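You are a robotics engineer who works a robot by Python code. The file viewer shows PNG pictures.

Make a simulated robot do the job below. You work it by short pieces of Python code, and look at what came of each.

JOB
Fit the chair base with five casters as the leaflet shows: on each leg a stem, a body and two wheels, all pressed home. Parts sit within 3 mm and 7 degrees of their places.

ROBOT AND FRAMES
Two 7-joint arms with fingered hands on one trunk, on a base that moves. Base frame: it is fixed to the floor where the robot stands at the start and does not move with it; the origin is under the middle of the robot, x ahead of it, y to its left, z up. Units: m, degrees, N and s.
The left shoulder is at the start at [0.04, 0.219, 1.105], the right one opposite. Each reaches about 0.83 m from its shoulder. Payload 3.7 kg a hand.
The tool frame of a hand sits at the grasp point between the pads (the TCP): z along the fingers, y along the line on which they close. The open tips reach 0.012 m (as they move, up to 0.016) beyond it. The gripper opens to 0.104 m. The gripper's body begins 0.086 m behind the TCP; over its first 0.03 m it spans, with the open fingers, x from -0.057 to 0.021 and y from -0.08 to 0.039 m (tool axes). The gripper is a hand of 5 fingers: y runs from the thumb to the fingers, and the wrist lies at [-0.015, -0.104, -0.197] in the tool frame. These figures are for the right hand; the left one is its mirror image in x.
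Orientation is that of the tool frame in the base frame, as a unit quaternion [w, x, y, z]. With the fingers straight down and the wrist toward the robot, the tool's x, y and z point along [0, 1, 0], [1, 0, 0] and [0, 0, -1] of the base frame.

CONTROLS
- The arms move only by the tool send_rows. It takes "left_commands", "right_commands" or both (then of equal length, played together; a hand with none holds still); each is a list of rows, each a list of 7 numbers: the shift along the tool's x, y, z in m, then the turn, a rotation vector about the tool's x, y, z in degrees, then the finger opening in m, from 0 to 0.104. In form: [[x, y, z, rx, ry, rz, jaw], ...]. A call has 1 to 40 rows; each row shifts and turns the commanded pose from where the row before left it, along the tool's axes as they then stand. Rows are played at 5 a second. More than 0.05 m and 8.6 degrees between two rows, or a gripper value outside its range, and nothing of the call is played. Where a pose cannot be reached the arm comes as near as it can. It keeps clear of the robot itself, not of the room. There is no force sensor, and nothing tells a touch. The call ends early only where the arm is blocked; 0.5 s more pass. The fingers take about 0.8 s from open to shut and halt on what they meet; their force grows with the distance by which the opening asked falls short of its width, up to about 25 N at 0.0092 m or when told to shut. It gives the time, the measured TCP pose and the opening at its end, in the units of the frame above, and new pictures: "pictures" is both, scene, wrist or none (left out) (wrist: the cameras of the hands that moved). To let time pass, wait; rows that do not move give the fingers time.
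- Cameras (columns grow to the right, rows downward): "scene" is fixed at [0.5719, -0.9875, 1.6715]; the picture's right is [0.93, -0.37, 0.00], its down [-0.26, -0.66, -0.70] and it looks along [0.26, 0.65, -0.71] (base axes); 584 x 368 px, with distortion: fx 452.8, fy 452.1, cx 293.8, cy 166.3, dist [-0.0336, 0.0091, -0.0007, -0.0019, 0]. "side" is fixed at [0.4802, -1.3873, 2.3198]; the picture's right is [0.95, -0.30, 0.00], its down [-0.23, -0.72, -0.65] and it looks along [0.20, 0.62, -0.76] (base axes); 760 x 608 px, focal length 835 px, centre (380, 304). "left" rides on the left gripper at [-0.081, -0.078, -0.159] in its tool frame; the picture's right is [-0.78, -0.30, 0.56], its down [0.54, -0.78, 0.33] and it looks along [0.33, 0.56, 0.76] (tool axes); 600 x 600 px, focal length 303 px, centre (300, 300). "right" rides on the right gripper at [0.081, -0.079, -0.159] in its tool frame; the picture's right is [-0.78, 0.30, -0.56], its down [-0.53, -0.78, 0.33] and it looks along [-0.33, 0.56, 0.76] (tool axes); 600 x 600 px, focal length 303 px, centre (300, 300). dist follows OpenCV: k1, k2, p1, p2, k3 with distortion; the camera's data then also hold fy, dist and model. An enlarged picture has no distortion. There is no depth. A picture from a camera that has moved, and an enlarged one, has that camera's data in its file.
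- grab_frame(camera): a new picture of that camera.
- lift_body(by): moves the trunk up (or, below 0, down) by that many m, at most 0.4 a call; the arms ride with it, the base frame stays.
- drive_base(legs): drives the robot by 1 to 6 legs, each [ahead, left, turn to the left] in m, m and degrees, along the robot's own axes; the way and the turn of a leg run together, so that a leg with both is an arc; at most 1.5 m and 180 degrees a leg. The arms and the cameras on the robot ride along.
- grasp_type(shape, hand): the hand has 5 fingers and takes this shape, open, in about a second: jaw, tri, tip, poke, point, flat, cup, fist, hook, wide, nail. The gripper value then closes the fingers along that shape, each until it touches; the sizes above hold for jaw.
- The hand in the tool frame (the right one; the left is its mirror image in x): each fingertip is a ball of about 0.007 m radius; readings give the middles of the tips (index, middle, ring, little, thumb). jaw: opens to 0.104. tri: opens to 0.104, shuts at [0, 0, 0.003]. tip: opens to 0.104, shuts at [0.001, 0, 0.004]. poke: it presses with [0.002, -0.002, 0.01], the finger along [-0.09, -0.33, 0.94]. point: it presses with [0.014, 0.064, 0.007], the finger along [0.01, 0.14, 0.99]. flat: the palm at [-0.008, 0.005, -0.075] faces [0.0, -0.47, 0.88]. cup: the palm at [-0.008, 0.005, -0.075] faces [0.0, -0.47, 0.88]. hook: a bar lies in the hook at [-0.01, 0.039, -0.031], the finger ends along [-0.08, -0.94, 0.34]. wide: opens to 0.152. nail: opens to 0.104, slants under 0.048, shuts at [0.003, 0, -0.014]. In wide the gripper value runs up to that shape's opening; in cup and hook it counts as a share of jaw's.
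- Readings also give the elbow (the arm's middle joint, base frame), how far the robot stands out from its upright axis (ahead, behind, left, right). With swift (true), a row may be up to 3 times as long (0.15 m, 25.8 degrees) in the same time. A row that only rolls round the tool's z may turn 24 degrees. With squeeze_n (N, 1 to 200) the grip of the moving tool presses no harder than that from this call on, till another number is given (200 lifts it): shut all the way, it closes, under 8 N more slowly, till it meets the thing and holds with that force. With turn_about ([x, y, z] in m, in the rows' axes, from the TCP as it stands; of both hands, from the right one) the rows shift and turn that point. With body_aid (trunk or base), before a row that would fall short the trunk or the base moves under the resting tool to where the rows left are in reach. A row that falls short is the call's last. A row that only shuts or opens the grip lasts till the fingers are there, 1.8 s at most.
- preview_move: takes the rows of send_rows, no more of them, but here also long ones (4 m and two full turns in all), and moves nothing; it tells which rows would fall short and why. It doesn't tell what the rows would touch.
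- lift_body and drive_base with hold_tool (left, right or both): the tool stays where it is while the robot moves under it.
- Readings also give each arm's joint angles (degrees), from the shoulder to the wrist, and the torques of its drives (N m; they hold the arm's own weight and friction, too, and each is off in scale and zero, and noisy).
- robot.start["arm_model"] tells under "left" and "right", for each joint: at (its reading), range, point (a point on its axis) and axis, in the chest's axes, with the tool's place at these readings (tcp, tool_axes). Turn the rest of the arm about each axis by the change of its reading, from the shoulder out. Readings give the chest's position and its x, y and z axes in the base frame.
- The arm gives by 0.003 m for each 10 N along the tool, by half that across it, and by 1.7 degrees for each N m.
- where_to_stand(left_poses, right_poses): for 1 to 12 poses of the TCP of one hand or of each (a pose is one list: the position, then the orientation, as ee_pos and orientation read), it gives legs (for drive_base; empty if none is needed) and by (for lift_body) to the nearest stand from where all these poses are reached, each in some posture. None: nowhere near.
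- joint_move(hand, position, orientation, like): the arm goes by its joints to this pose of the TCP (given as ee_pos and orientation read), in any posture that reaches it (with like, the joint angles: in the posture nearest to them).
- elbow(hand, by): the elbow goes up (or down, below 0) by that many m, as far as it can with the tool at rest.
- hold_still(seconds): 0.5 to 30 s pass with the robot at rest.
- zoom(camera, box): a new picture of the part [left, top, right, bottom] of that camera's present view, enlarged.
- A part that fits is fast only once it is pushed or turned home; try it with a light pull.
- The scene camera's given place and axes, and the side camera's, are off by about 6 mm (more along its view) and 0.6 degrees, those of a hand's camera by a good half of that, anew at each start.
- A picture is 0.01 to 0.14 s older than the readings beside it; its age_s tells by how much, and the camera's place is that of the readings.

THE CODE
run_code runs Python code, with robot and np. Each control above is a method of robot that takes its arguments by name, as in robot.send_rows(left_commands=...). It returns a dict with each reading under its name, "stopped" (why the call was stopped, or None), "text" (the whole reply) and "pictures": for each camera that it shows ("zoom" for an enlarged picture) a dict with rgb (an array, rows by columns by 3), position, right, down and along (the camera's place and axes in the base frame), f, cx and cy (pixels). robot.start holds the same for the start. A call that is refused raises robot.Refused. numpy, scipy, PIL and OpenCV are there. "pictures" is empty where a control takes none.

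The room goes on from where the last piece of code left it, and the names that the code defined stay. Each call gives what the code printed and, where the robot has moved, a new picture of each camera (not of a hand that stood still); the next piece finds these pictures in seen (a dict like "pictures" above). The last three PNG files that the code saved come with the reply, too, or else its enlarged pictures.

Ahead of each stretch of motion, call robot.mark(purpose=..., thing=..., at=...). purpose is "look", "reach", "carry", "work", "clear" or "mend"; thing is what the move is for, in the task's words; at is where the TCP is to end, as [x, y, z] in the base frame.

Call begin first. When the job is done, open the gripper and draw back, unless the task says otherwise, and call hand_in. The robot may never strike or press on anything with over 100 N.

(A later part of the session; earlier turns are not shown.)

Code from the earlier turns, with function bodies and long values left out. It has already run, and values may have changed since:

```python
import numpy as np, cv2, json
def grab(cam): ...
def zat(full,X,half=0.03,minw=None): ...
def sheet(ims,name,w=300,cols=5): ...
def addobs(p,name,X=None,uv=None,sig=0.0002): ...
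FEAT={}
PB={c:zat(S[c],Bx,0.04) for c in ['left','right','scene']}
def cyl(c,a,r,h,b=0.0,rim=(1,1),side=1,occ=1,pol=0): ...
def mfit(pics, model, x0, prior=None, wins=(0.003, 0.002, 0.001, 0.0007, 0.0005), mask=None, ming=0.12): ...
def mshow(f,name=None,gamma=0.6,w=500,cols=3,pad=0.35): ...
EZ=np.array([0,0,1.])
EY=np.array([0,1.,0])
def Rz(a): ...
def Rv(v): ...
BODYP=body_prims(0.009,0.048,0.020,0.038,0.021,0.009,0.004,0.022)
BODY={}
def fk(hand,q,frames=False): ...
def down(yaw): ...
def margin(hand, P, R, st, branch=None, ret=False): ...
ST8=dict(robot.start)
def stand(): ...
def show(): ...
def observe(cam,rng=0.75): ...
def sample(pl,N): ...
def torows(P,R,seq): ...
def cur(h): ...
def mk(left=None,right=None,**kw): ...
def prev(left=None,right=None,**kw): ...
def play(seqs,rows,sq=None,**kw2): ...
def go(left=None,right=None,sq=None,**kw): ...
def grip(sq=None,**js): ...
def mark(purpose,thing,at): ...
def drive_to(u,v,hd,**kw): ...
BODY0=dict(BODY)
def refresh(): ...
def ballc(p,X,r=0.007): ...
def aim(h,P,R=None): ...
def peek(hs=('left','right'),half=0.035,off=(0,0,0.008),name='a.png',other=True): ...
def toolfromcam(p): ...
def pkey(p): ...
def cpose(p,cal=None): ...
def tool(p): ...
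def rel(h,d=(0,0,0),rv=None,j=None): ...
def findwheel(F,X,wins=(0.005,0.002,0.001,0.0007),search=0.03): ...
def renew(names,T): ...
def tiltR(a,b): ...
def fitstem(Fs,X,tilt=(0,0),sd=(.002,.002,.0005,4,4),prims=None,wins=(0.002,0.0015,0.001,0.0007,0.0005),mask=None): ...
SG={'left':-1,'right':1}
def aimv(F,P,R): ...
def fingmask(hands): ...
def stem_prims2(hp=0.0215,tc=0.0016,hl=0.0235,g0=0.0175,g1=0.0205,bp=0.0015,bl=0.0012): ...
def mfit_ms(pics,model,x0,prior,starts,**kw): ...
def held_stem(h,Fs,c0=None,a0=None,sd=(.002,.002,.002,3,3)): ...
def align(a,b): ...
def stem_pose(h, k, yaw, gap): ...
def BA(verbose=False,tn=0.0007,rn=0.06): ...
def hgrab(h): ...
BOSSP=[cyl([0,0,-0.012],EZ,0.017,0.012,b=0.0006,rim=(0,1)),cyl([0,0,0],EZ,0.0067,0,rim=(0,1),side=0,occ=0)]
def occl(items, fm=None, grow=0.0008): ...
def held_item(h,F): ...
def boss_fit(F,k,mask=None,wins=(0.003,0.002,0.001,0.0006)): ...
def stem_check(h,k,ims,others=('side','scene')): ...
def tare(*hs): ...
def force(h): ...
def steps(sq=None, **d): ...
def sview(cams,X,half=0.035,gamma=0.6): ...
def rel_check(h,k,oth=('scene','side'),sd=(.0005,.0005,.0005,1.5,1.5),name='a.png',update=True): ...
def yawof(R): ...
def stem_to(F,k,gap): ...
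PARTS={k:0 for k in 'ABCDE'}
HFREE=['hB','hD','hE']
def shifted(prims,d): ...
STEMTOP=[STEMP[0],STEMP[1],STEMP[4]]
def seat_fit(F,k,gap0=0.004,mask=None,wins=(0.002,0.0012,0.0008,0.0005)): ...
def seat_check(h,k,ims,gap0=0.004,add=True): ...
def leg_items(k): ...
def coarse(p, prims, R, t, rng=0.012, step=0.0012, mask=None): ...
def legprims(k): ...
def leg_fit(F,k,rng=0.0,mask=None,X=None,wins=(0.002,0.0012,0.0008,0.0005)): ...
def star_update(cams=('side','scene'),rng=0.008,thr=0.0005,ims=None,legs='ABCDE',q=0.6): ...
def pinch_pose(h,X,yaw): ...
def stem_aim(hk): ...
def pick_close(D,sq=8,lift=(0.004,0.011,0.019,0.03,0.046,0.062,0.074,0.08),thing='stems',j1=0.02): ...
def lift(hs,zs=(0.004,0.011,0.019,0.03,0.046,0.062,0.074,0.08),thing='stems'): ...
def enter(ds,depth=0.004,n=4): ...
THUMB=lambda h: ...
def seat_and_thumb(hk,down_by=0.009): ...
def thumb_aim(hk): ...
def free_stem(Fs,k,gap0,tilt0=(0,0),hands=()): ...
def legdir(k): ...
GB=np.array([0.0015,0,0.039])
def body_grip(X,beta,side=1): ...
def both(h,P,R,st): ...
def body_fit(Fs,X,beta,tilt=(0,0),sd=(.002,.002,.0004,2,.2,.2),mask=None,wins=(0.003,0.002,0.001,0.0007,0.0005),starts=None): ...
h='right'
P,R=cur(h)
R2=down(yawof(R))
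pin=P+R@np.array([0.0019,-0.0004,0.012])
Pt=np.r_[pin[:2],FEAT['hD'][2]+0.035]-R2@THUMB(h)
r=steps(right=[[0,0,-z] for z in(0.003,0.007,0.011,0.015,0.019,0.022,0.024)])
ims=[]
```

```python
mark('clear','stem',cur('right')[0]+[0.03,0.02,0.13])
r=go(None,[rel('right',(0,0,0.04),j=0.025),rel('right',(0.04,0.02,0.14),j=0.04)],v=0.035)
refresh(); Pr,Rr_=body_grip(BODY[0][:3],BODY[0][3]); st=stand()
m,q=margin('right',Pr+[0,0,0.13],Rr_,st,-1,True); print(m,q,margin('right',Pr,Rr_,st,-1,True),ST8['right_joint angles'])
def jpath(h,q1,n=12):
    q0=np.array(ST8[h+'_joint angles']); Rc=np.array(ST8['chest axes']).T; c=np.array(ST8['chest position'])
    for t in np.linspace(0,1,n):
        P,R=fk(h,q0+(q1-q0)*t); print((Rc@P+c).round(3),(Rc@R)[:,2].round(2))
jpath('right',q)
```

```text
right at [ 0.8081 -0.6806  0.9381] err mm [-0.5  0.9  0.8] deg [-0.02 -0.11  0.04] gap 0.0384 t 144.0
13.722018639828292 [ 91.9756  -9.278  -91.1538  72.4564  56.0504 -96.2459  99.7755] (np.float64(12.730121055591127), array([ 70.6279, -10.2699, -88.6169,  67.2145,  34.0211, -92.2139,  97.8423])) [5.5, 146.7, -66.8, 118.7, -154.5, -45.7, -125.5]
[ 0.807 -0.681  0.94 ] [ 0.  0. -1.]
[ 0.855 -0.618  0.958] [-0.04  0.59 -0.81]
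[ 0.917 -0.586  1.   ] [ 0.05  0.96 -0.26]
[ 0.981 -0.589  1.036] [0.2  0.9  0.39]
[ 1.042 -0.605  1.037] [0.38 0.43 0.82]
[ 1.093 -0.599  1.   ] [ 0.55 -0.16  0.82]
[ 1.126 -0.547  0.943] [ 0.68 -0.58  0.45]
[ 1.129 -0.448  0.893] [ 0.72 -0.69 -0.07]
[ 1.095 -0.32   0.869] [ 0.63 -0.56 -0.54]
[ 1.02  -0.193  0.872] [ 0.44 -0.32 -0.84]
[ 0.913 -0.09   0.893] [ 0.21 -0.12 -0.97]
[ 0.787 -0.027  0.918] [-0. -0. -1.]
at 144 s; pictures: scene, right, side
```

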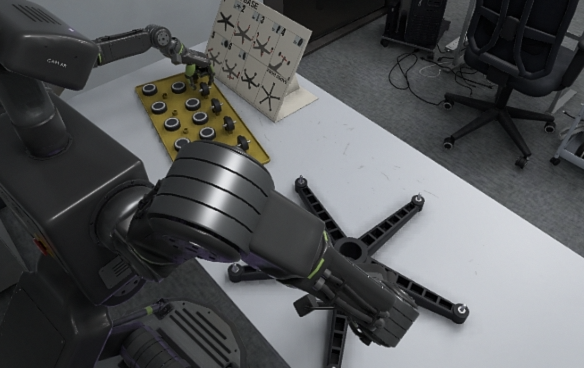

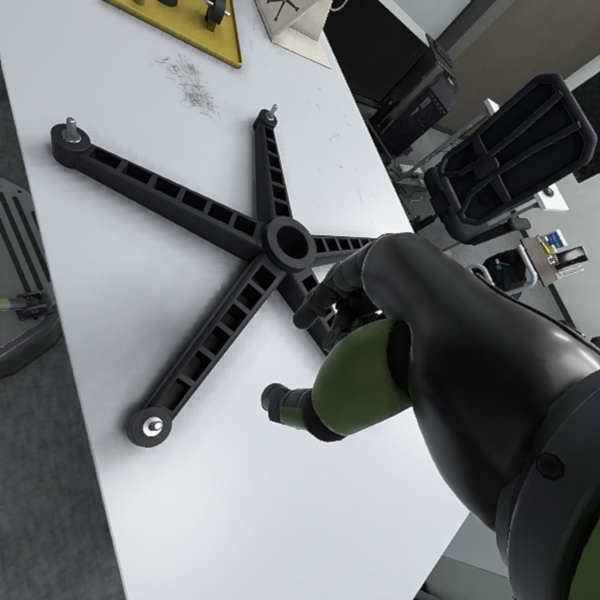

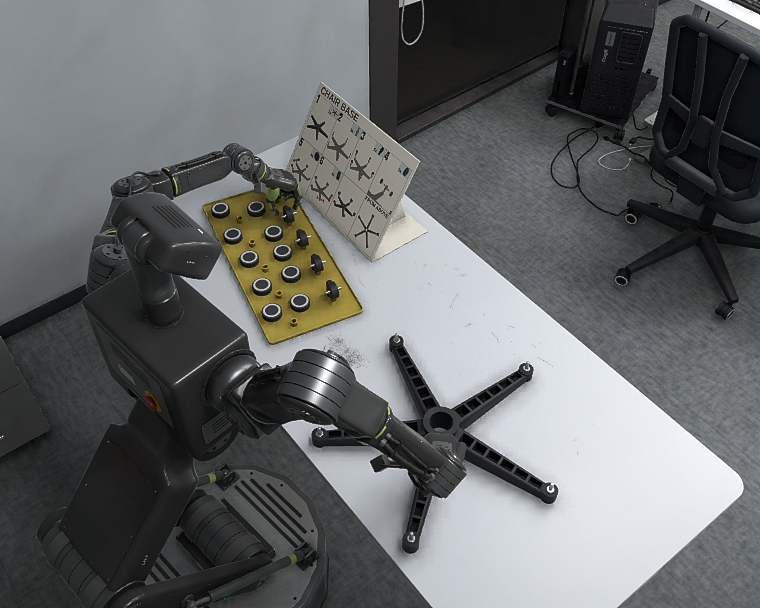

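```python
def body_aim(h,k,side=1):
    F=hgrab(h);observe(h,0.42);BA();refresh(); P,R=tool(F)
    f=body_fit([F],BODY[k][:3]-[0,0,0.0005],BODY[k][3],sd=(.002,.002,.0002,2,.1,.1),mask=fingmask([(P,R,ST8[h+'_fingertips'],[0,4])]))
    Pt,Rt=body_grip(f['x'][:3],f['x'][3],side); Pt=Pt-Rt[:,0]*0.0008*SG[h]
    print(h,f['x'],f['n'],f['N'],'move',((Pt-P)*1000).round(1),'yaw',round((yawof(Rt)-yawof(R)+180)%360-180,1)); return Pt-P,f
d,f=body_aim('left',3)
mark('reach','body',cur('left')[0]+d)
r=pick_close({'left':d},sq=20,j1=0.03); 
FL=hgrab('left'); P,R=tool(FL); f=body_fit([FL],f['x'][:3],f['x'][3],sd=(.002,.002,.0005,3,2,2),mask=fingmask([(P,R,ST8['left_fingertips'],[0,4])])); print(f['x'],f['n'],f['N'])
mshow(f,'a.png',w=600,pad=0.3,gamma=0.5)
```

```text
left wf3(-0.4,-0.6) wf4(-0.4,-0.4)
left [  0.7455   0.272    0.7447 -82.4601  -0.0003   0.0369] 173 227 move [ 0.4 -0.  -0.8] yaw -0.3
left at [0.7462 0.2727 0.7853] err mm [ 1.   1.8 -1.9] deg [-0.08 -0.09 -0.28] gap 0.0154 t 146.5
left [[-0.0011, 0.013, 0.0038], [-0.0001, -0.0146, 0.0013]]
[  0.7443   0.2727   0.7435 -82.9311  -0.3062   0.7083] 157 198
at 147 s; pictures: scene, left, side, a.png
```

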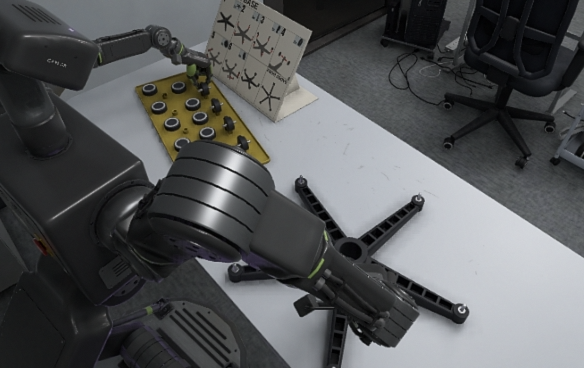

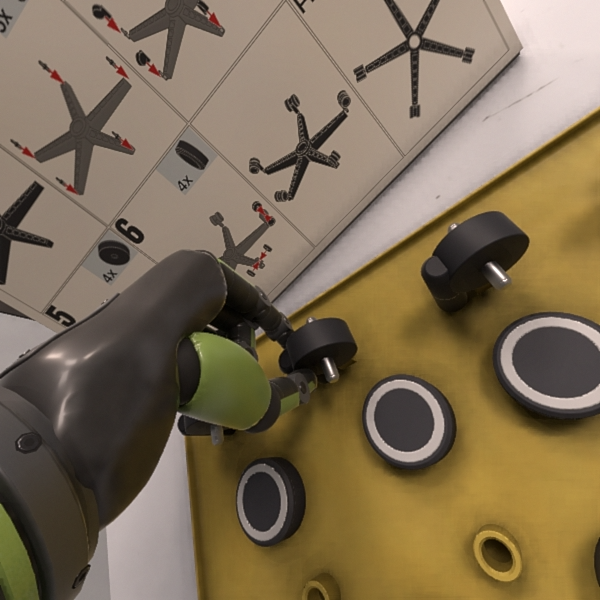

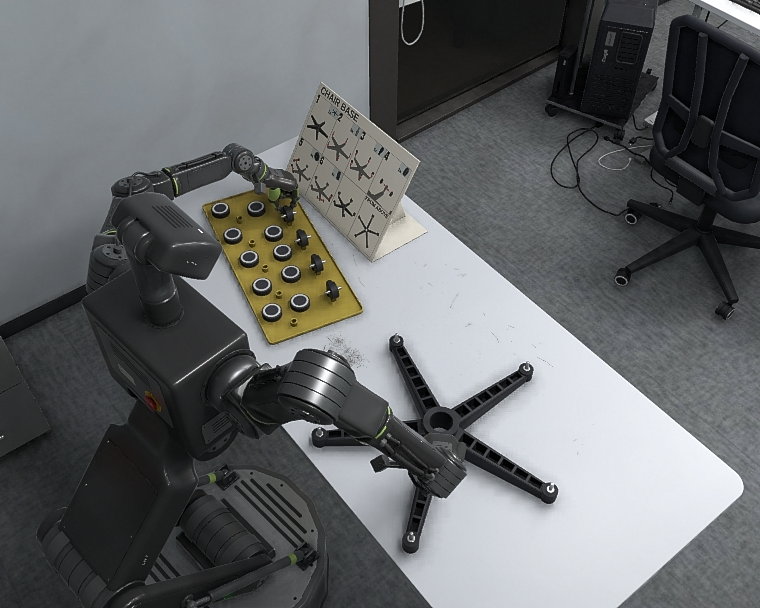

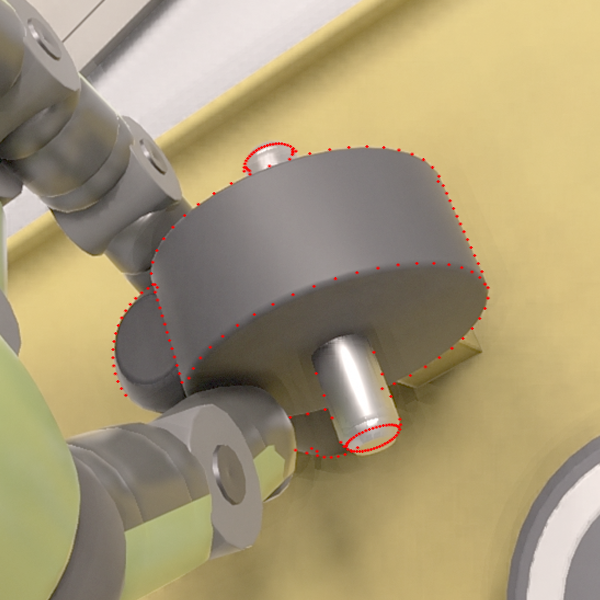

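```python
r=lift(['left'],zs=(0.004,0.011,0.02,0.033,0.052,0.075,0.095,0.105,0.11),thing='body')
HB={}
def held_body(h,Fs,side=1,sd=(.0015,.0015,.001,3,3,3),starts=None,wins=(0.003,0.002,0.001,0.0007,0.0005)):
    F=[G for G in Fs if G['cam']==h][0]; P,R=tool(F)
    if h in HB: Rb=R@HB[h][1]; X=P+R@HB[h][0]
    else: Rb=R@down(90*side).T; X=P+R@np.array([0.0008*SG[h],0,0.0035])-Rb@GB
    G=X+Rb@GB; C=X+Rb@[0.012,0,0.026]; pics=[p for p in(zat(F2,C,0.048) for F2 in Fs) if p is not None]
    m=fingmask([(P,R,ST8[h+'_fingertips'],[0,4])])
    def model(x):
        R2=Rb@Rv(x[3:]); return BODYP,R2,G+x[:3]-R2@GB
    f=mfit_ms(pics,model,np.zeros(6),sd,starts or [np.zeros(6),[0,0,0,0,3,0],[0,0,0,0,-3,0]],mask=m,wins=wins,ming=0.08)
    _,R2,X2=model(f['x']); out=((X2-P)@R,R.T@R2)
    print(h,'shift',(f['x'][:3]*1000).round(1),'roll,pitch,yaw',f['x'][3:].round(1),'socket in tool',(out[0]*1000).round(1),'up',R2[:,2].round(3),f['n'],f['N'])
    return out,f
FL=hgrab('left');observe('left',0.42);BA()
o1,f1=held_body('left',[FL]); o2,f2=held_body('left',[FL,grab('scene'),grab('side')])
sheet(mshow(f2,w=500,pad=0.3,gamma=0.5),'a.png',500,3)
```

```text
left at [0.7459 0.2732 0.8951] err mm [ 0.7  2.3 -2.1] deg [ 0.09 -0.08 -0.28] gap 0.0134 t 149.4
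left wf2(0.6,0.4) wf3(0.7,0.1) wf4(0.7,-0.4)
left shift [ 0.5  1.  -0.4] roll,pitch,yaw [-1.4  2.   1.9] socket in tool [ 2.9 -0.4 42.8] up [ 0.029 -0.03   0.999] 154 192
left shift [-0.2  0.3  1.8] roll,pitch,yaw [-0.9  3.2  1.7] socket in tool [ 3.2 -0.8 40.6] up [ 0.024 -0.053  0.998] 399 625
at 149 s; pictures: scene, left, side, a.png
```

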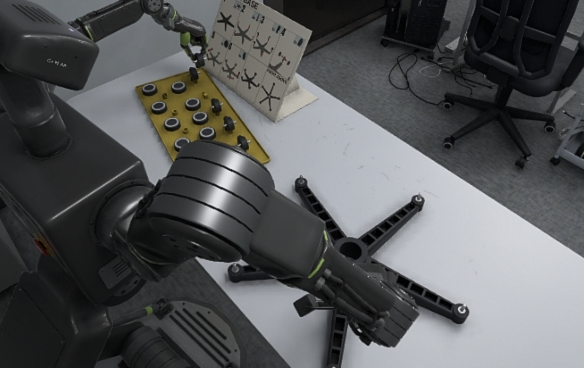

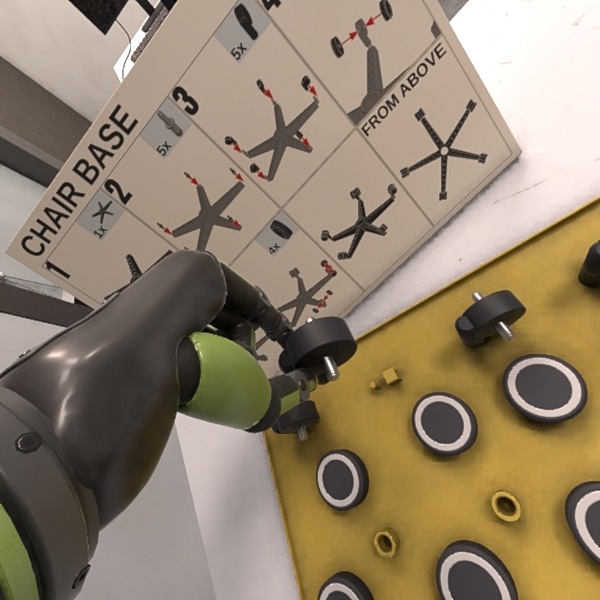

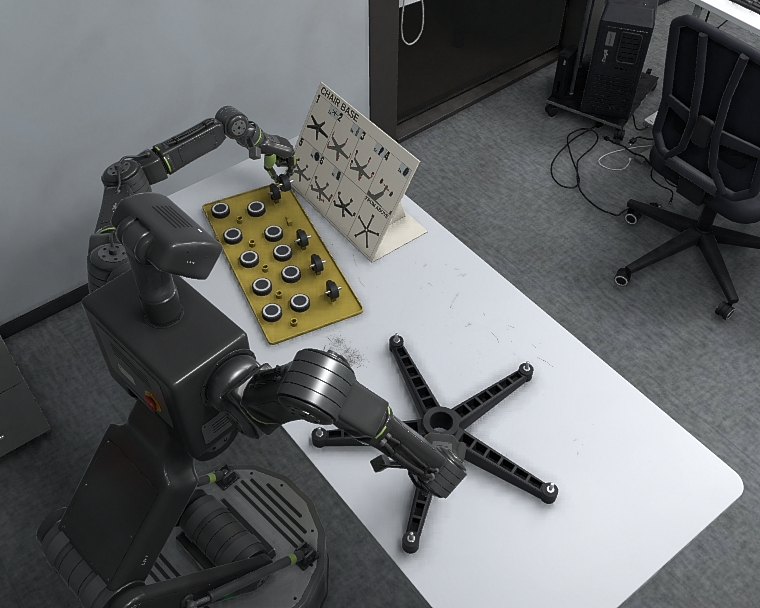

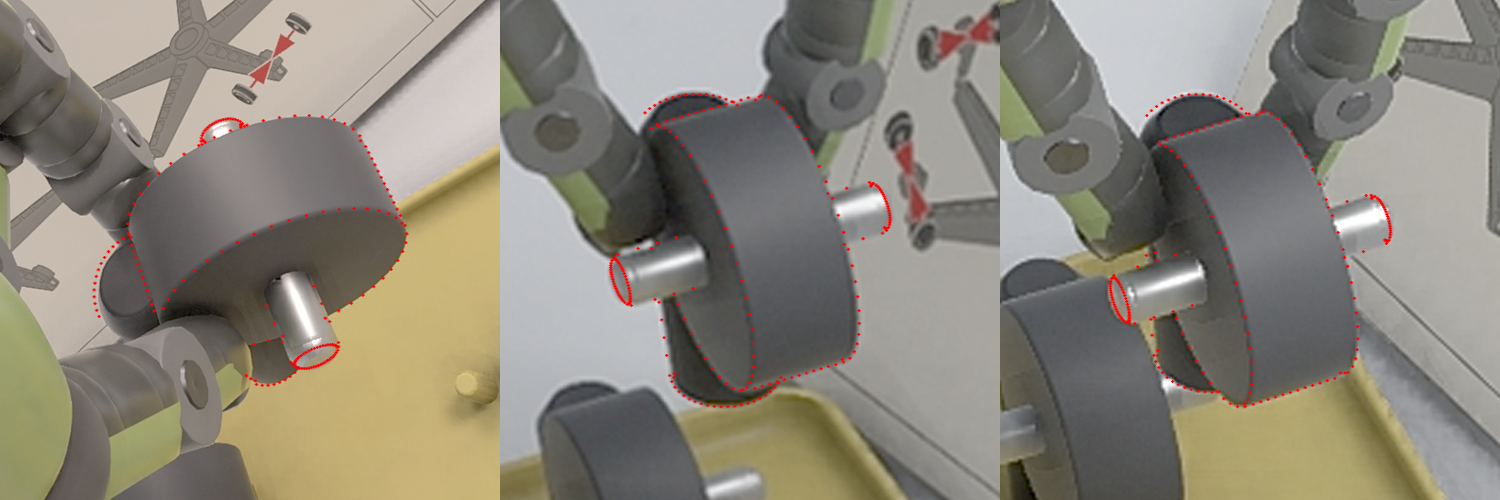

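```python
def body_prims2(rs=0.009,hs=0.048,off=0.02,ha=0.038,rd=0.021,td=0.009,ra=0.004,la=0.0225,bs=0.003,ba=0.002,bb=0.001,bd=0.0008):
    return [cyl([0,0,hs*0.75],EZ,rs,hs/4,b=bs,rim=(0,1)),cyl([0,0,hs*0.3],EZ,rs,hs*0.3,b=bb,rim=(1,0)),cyl([off,0,ha],EY,rd,td,b=bd),cyl([off,0,ha],EY,ra,la,b=ba)]
for p in PB.values(): p.pop('ci',None)
def m(x): return body_prims2(*x[4:]),Rz(x[3]),x[:3]
f=mfit(list(PB.values()),m,[0.7615,0.057,0.745,-81.4,0.009,0.048,0.02,0.038,0.021,0.009,0.004,0.0225,0.003,0.002,0.001,0.0008],[.003]*3+[3]+[.0005,.001,.001,.001,.0005,.0005,.0003,.001,.001,.0007,.0007,.0004],wins=(0.003,0.003,0.002,0.0015,0.001,0.0007,0.0005))
print(f['x'][:4],(f['x'][4:]*1000).round(2),f['n'],f['N']); mshow(f,'a.png',w=600,pad=0.12,gamma=0.5)
FLb=grab('left'); X=BODY[2][:3]; pics=[zat(F,X+[0,-0.012,0.03],0.045) for F in(FLb,grab('scene'),grab('side'))]
f2=mfit(pics,m,np.r_[X,BODY[2][3],f['x'][4:]],[.003]*3+[3]+[.0005,.001,.001,.001,.0005,.0005,.0003,.001,.001,.0007,.0007,.0004],wins=(0.003,0.002,0.0015,0.001,0.0007,0.0005))
print(f2['x'][:4],(f2['x'][4:]*1000).round(2),f2['n'],f2['N']); mshow(f2,'b.png',w=600,pad=0.12,gamma=0.5)
```

```text
[  0.7625   0.0563   0.7462 -81.1964] [ 8.66 47.42 20.31 36.95 21.    8.73  4.03 21.82  2.56  1.46  0.62  0.85] 493 704
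[  0.7588   0.1733   0.7465 -81.8878] [ 8.68 46.75 20.28 36.64 21.05  8.79  3.96 21.66  1.93  1.35  0.69  0.84] 516 729
at 149 s; pictures: a.png, b.png
```

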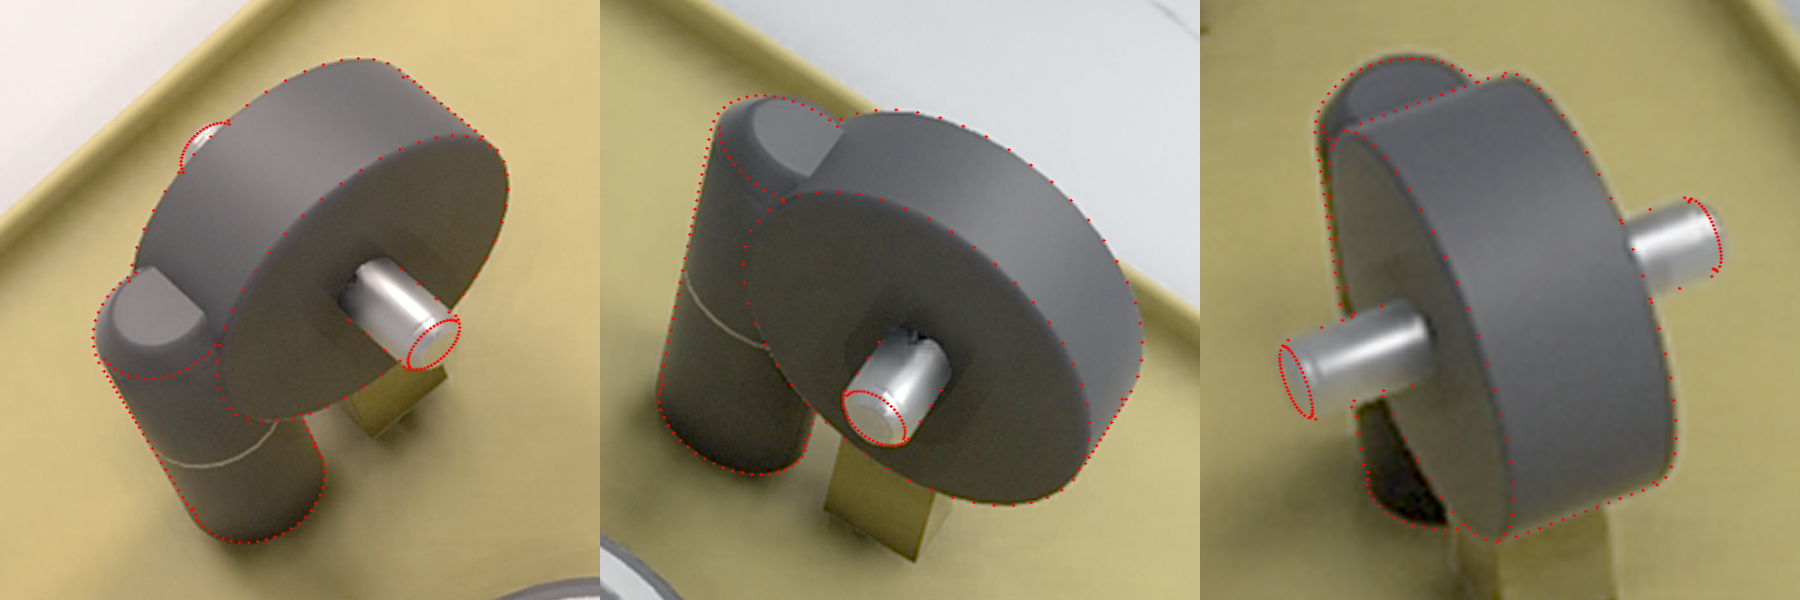

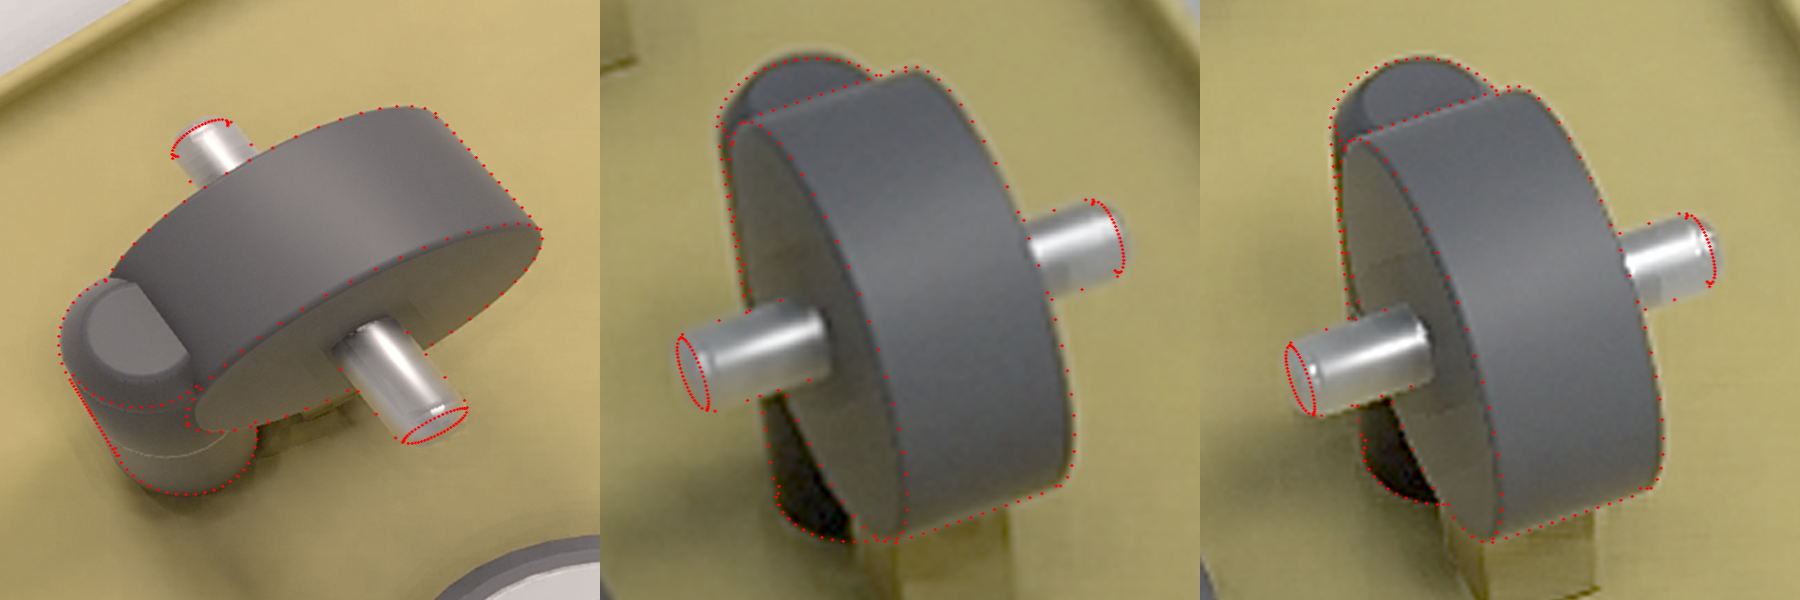

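```python
BODYP=body_prims2(0.0087,0.0472,0.0203,0.037,0.021,0.00875,0.004,0.0223,0.0026,0.0018,0.0007,0.0008)
for k in BODY0: BODY0[k]=BODY0[k]+np.array([0,0,0.001,0])
GB=np.array([0.0015,0,0.038]); PINTOP=0.024; refresh()
o2,f2=held_body('left',[FL,grab('scene'),grab('side')]); HB['left']=o2
def body_pose(h,k,gap,beta=None):
    c,Rb=HB[h]; R=Rz(legdir(k) if beta is None else beta)@Rb.T
    return FEAT['h'+k]+[0,0,PINTOP+gap]-R@c,R
Pl,Rl=body_pose('left','E',0.005); print(Pl,yawof(Rl))
L=[(np.array([0.72,0.10,0.905]),down(-20),0),(np.array([0.69,-0.2,0.905]),down(-80),0),(Pl+[0.005,0.03,0.045],Rl,0),(Pl+[0,0,0.022],Rl,0),(Pl,Rl,0)]
r=prev(L,None,dec=6)
if 'every row' in r['text']:
    mark('carry','body',Pl); r=go(L,None,dec=6); show()
    FL=hgrab('left');FR=hgrab('right')
    sheet(sview(['left','right','side','scene'],FEAT['hE']+[0,0,0.04],0.05,gamma=0.5),'a.png',450,4)
```

```text
left shift [-0.4  0.5  1.5] roll,pitch,yaw [-0.9  2.2  1.9] socket in tool [ 2.7 -1.  39.9] up [ 0.021 -0.035  0.999] 445 631
[ 0.65   -0.4293  0.845 ] -106.94756469835156
23 rows: every row is in reach
left fingertips at the last pose, as now bent (base frame): [[0.646, -0.44, 0.841], [0.663, -0.428, 0.904], [0.679, -0.43, 0.909], [0.691, -0.433, 0.915], [0.654, -0.415, 0.843]]
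left at [ 0.6507 -0.4285  0.8444] err mm [ 0.7  0.8 -0.6] deg [-0.07 -0.09  0.29] gap 0.0134 t 155.0
left [ 0.6507 -0.4285  0.8444] yaw -106.7 z [-0.039 -0.006 -0.999] gap 0.0134 q [74.0, -3.6, -89.0, 100.2, 97.5, -63.6, -35.5]
right [ 0.81   -0.681   0.9373] yaw 65.0 z [ 0.002 -0.    -1.   ] gap 0.0384 q [5.5, 147.0, -66.8, 119.0, -154.3, -45.5, -125.6]
t 155.0 chest [0.3894, -0.3725, 1.1081]
at 155 s; pictures: scene, left, side, a.png
```

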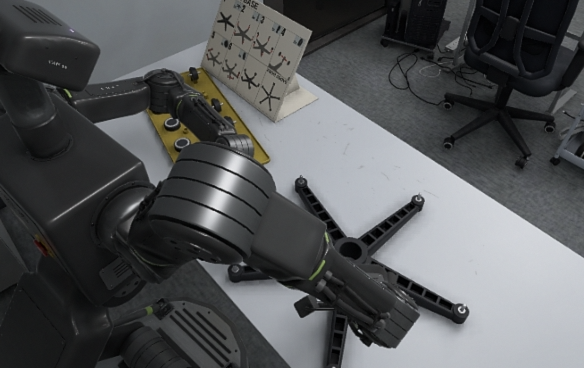

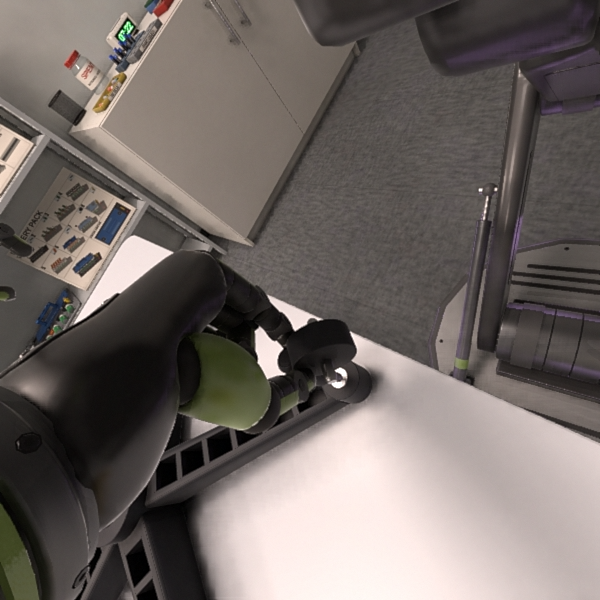

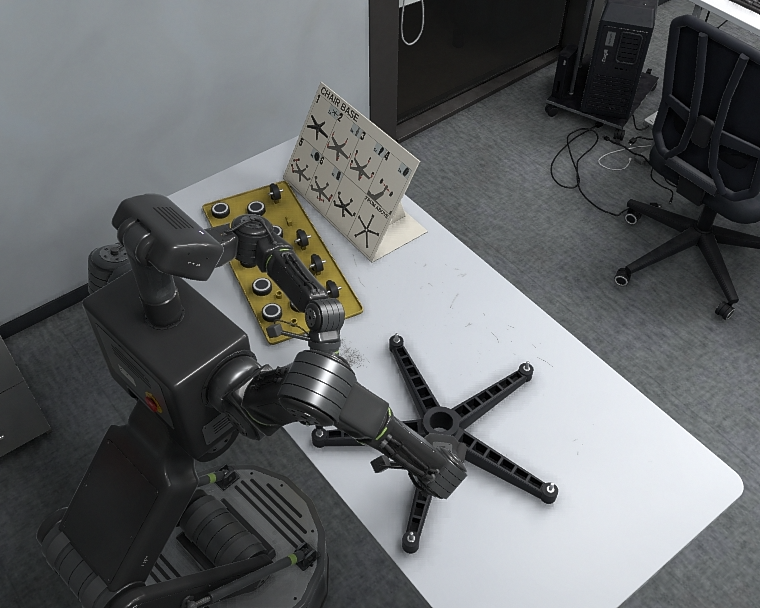

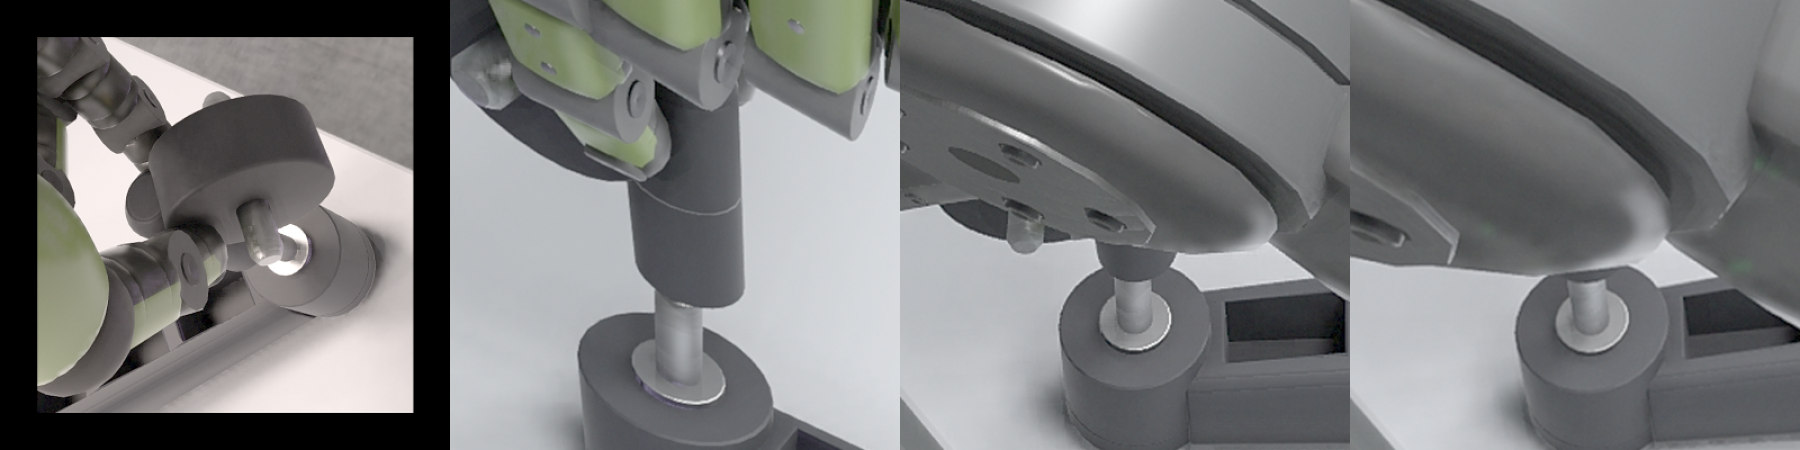

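```python
HOMEP=BOSSP[:1]+shifted(STEMTOP,[0,0,0.0026])
LEGB={}  # leg -> (yaw, z of socket bottom over the leg) of fitted bodies
def body_item(h,F):
    P,R=tool(F); c,Rb=HB[h]; return (BODYP,R@Rb,P+R@c)
def star_items():
    return [(BODYP,Rz(b[0]),FEAT['h'+k]+[0,0,b[1]]) for k,b in LEGB.items()]
def on_star(F,legs,items=(),ims=None,q=0.55,nmin=35,rng=0):
    h=F['cam']; fm=fingmask([tool(F)+(ST8[h+'_fingertips'],[0,4])]) if h in('left','right') else None
    m=occl(list(items)+star_items(),fm,grow=0.0015)
    for k in legs:
        try: f=leg_fit(F,k,rng,m,wins=(0.003,0.002,0.0012,0.0008,0.0005))
        except Exception as e: print(k,'failed',e); continue
        if f is None or f['N']<10: continue
        ok=f['n']>=q*f['N'] and f['n']>=nmin; X=np.r_[f['x'],FEAT['h'+k][2]]
        print(h,k,((X-FEAT['h'+k])*1000).round(1)[:2],f['n'],f['N'],'' if ok else 'x',end=' | ')
        if ok: addobs(f['pics'][0],'h'+k,X,sig=0.0002)
        if ims is not None: ims+=mshow(f,w=400,pad=0.3,gamma=0.5)
    print()
ims=[]; it=[body_item('left',FL)]
on_star(FL,'E',it,ims); on_star(FR,'EAD',it,ims); BA()
o,f=held_body('left',[FL,FR],sd=(.001,.001,.001,3,4,3)); ims+=mshow(f,w=400,pad=0.2,gamma=0.5); sheet(ims,'a.png',450,3)
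def body_err(h,F,k,o):
    P,R=tool(F); X=P+R@o[0]; Rb=R@o[1]; d=X-FEAT['h'+k]-[0,0,PINTOP]; b=np.degrees(np.arctan2(Rb[1,0],Rb[0,0]))
    print(h,k,'socket - pin top',(d*1000).round(1),'up',Rb[:,2].round(3),'yaw off',round((b-legdir(k)+180)%360-180,1)); return d
d=body_err('left',FL,'E',o)
```

```text
left E [-0.2  0.2] 92 127  | 
right E [ 0.3 -0.5] 141 186  | right A [-0.2  0.8] 196 283  | right D [0.3 0.8] 221 300  | 
left shift [ 0.5 -0.5 -0.1] roll,pitch,yaw [-0.8  1.1 -3.4] socket in tool [ 4.  -1.1 39.9] up [-0.021 -0.006  1.   ] 254 336
left E socket - pin top [2.1 0.8 5.1] up [-0.021 -0.006  1.   ] yaw off -3.2
at 155 s; pictures: a.png
```

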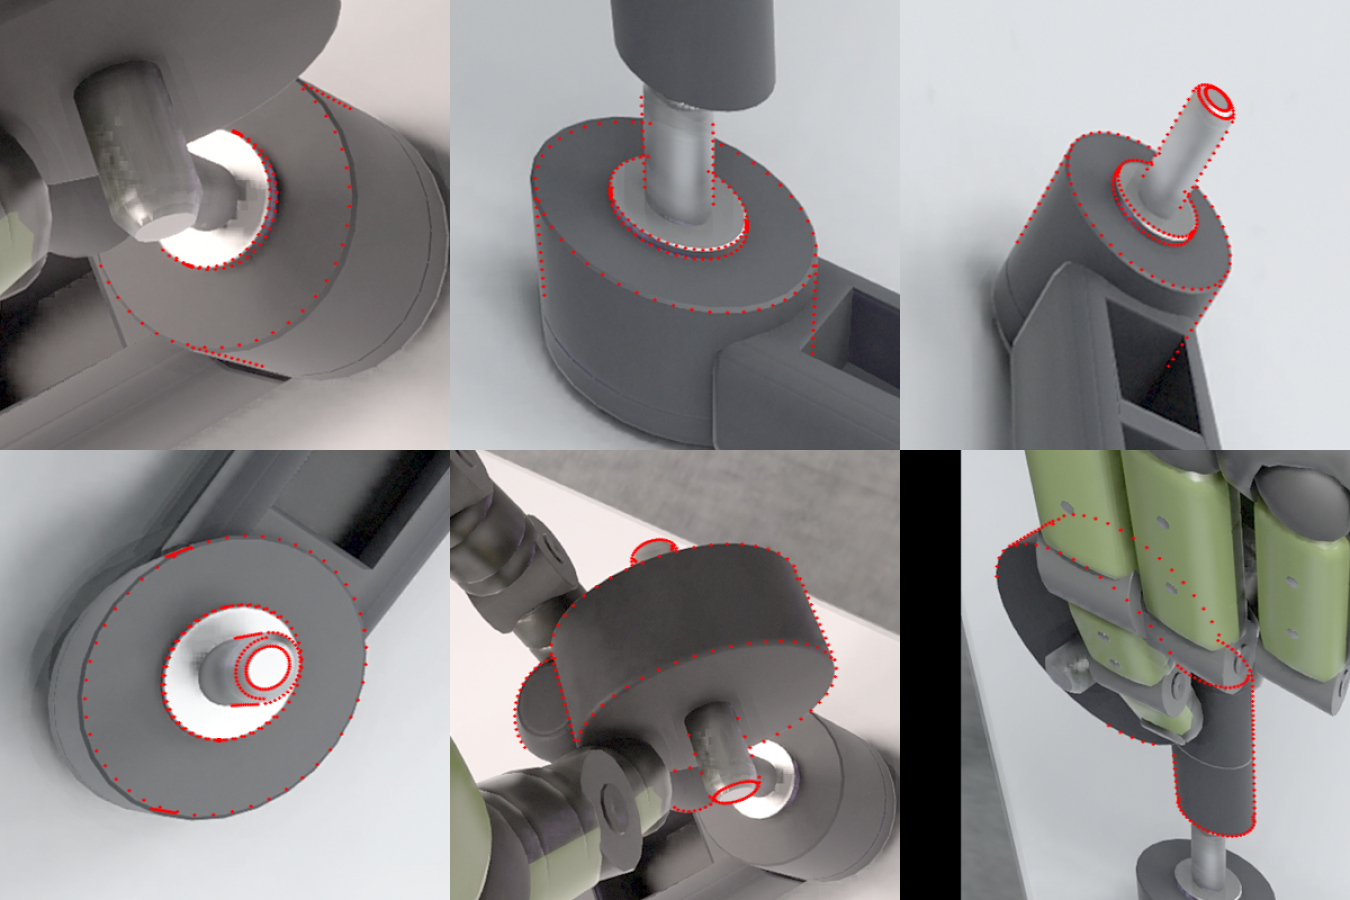

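```python
HB['left']=o
P,R=aimv(FL,*body_pose('left','E',0.002)); mark('carry','body',P)
r=go([(P+[0,0,0.002],R,0),(P,R,0)],v=0.003,w=2,blend=0.3)
def body_check(h,k,oth=(),olegs='',name='a.png',sd=(.0005,.0005,.0005,1.5,2,2),legs=None):
    F=hgrab(h); ims=[]; it=[body_item(h,F)]; on_star(F,legs or k,it,ims); Fs=[F]
    for c in oth:
        G=hgrab(c) if c in('left','right') else grab(c); Fs.append(G)
        if c in('left','right') and olegs: on_star(G,olegs,it)
    BA(); o,f=held_body(h,Fs,sd=sd); ims=ims[:1]+mshow(f,w=450,pad=0.25,gamma=0.5); sheet(ims,name,450,4)
    d=body_err(h,F,k,o); return F,o,d
FL,o,d=body_check('left','E',['right'],'EAD')
```

```text
left at [ 0.6494 -0.4289  0.843 ] err mm [0.6 1.  1. ] deg [-0.24  0.09  0.14] gap 0.0134 t 156.1
left E [-0.   0.1] 91 123  | 
right E [ 0.2 -0.4] 143 183  | right A [-0.2  0.5] 199 283  | right D [0.2 0.6] 226 300  | 
left shift [ 0.2 -0.4 -0.5] roll,pitch,yaw [-0.   0.5 -0.4] socket in tool [ 4.6 -0.8 40.4] up [-0.01   0.004  1.   ] 248 334
left E socket - pin top [ 0.5 -0.2  3.4] up [-0.01   0.004  1.   ] yaw off -0.5
at 156 s; pictures: scene, left, side, a.png
```

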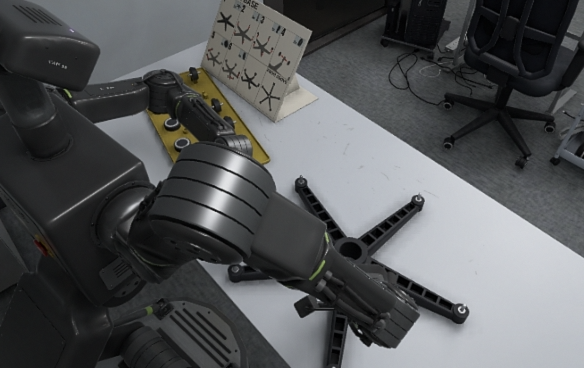

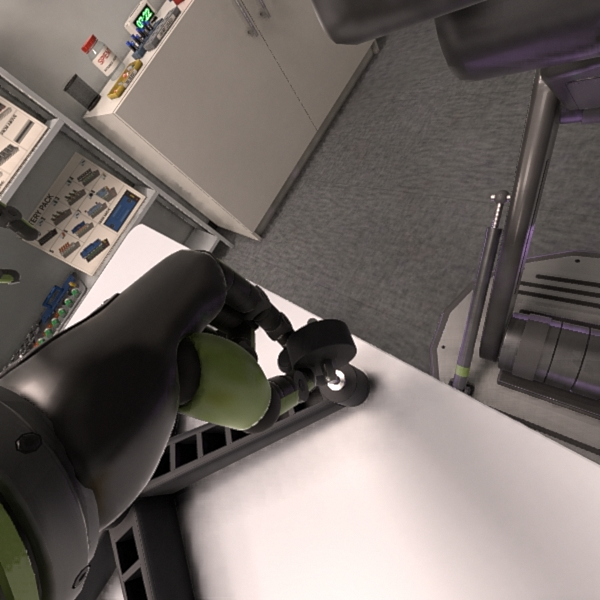

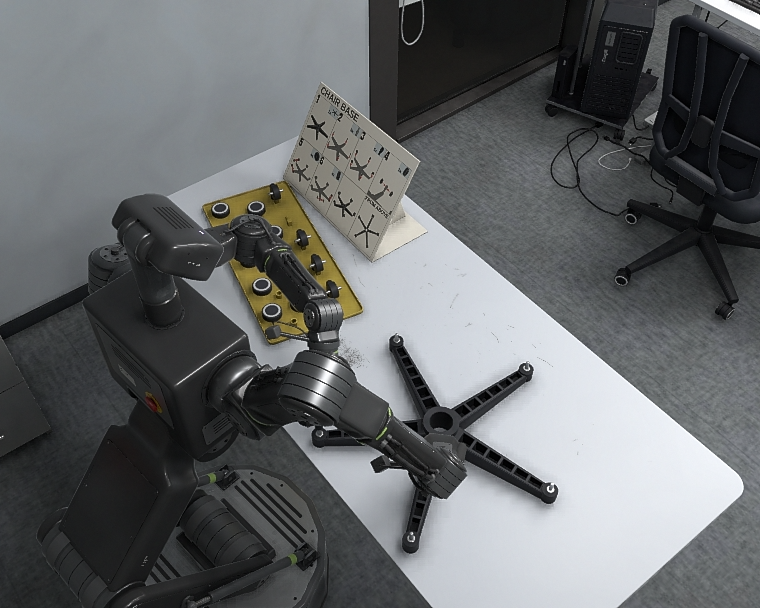

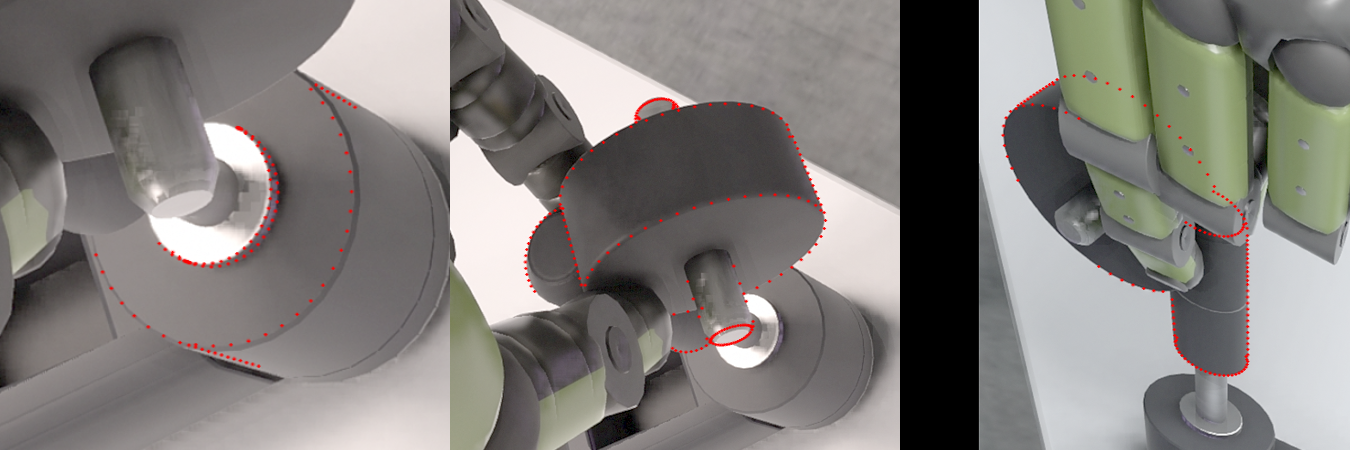

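```python
HB['left']=o; mark('work','body',cur('left')[0]-[0,0,0.025])
r=enter({'left':d},depth=0.005)
if abs(force('left')[2])<4:
    r=steps(left=[[0,0,-z] for z in(0.004,0.008,0.011,0.013)])
FL=hgrab('left');FR=hgrab('right')
sheet(sview(['left','right'],FEAT['hE']+[0,0,0.025],0.045,gamma=0.5),'a.png',500,4)
o,f=held_body('left',[FL,FR],sd=(.002,.002,.002,2,3,3)); d=body_err('left',FL,'E',o)
```

```text
left at [ 0.6491 -0.4287  0.8333] err mm [ 0.9  1.1 -0.3] deg [-0.25 -0.03  0.03] gap 0.0134 t 157.2
{'left': array([-0.2, -1. , -0.4])}
left at [ 0.6485 -0.4289  0.8215] err mm [0.3 0.9 0.9] deg [-0.26 -0.14  0.27] gap 0.0134 t 158.5
{'left': array([-0.7, -0.8, -2. ])}
left shift [0.  0.3 0.9] roll,pitch,yaw [0.4 1.7 0.3] socket in tool [ 5.7 -0.8 39.4] up [-0.037  0.019  0.999] 216 321
left E socket - pin top [  0.7  -0.3 -17.9] up [-0.037  0.019  0.999] yaw off -0.2
at 158 s; pictures: scene, left, side, a.png
```

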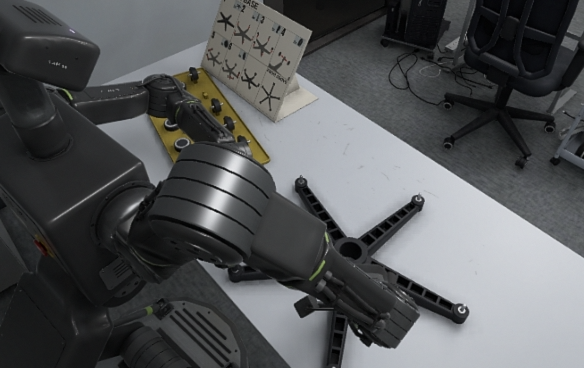

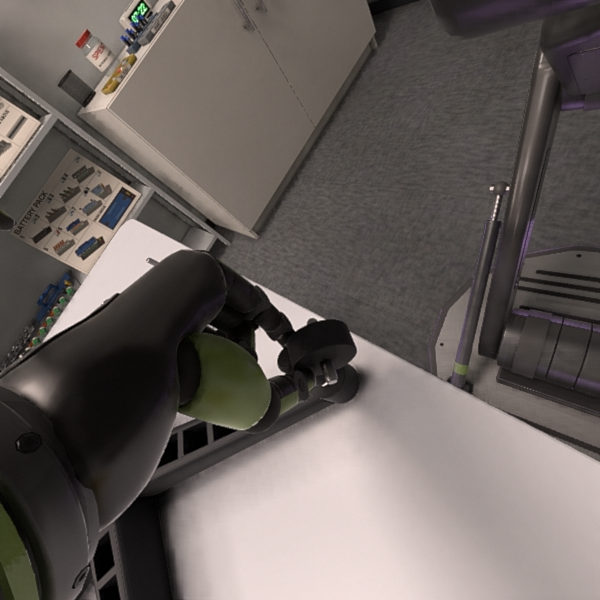

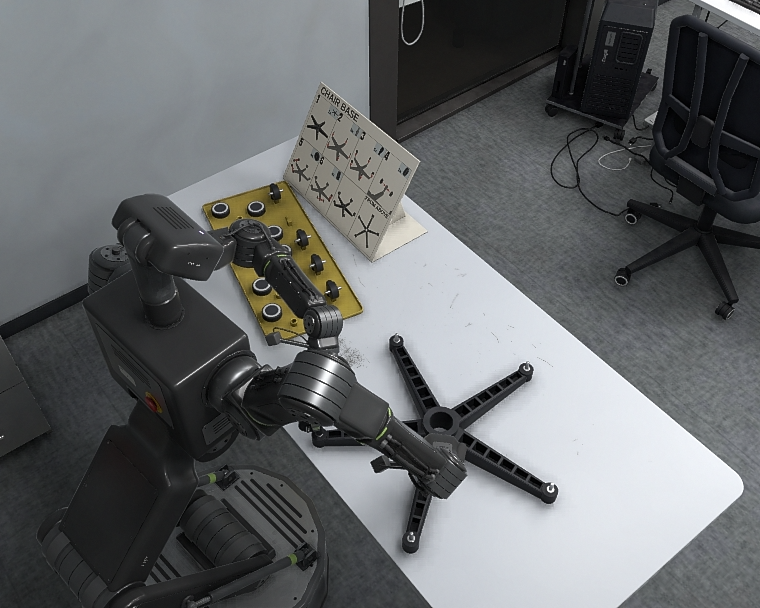

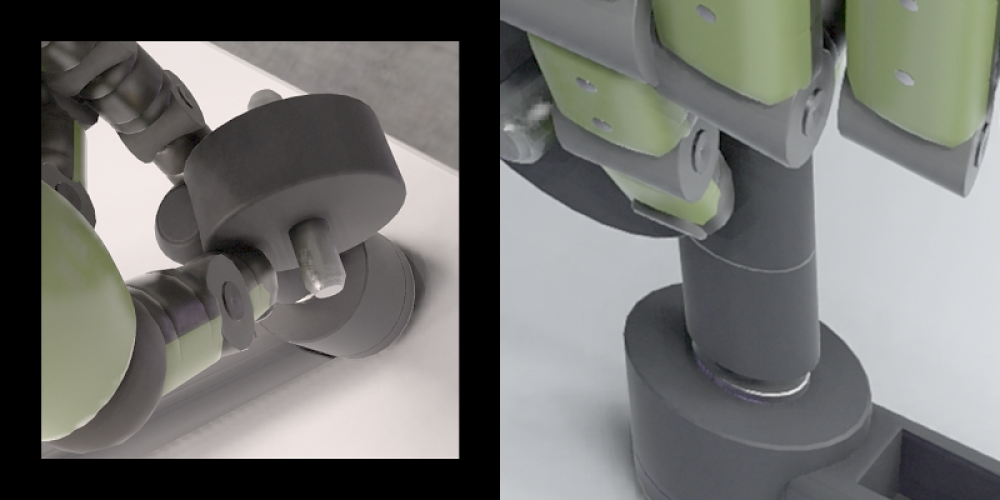

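```python
r=steps(sq=25,left=[[0,0,-z] for z in(0.003,0.006,0.009,0.011)]); print(r['left_fingertips'])
FL=hgrab('left');FR=hgrab('right')
sheet(sview(['left','right'],FEAT['hE']+[0,0,0.025],0.045,gamma=0.5),'a.png',500,4)
o,f=held_body('left',[FL,FR],sd=(.002,.002,.002,2,3,3)); d=body_err('left',FL,'E',o)
```

```text
left at [ 0.6489 -0.4287  0.8171] err mm [0.7 1.1 7.5] deg [-0.61 -0.1   0.15] gap 0.0135 t 159.4
{'left': array([  0.2,  -3.7, -15.8])}
[[-0.0004, 0.0124, 0.0034], [0.0088, -0.0023, -0.059], [0.0248, -0.0051, -0.0653], [0.0367, -0.0064, -0.071], [-0.0003, -0.0134, 0.0025]]
left shift [0.  0.3 1.7] roll,pitch,yaw [-0.9 -0.4  0.2] socket in tool [ 4.2 -1.7 38.6] up [-0.008 -0.009  1.   ] 233 332
left E socket - pin top [ -0.3   0.1 -21.6] up [-0.008 -0.009  1.   ] yaw off -0.3
at 159 s; pictures: scene, left, side, a.png
```

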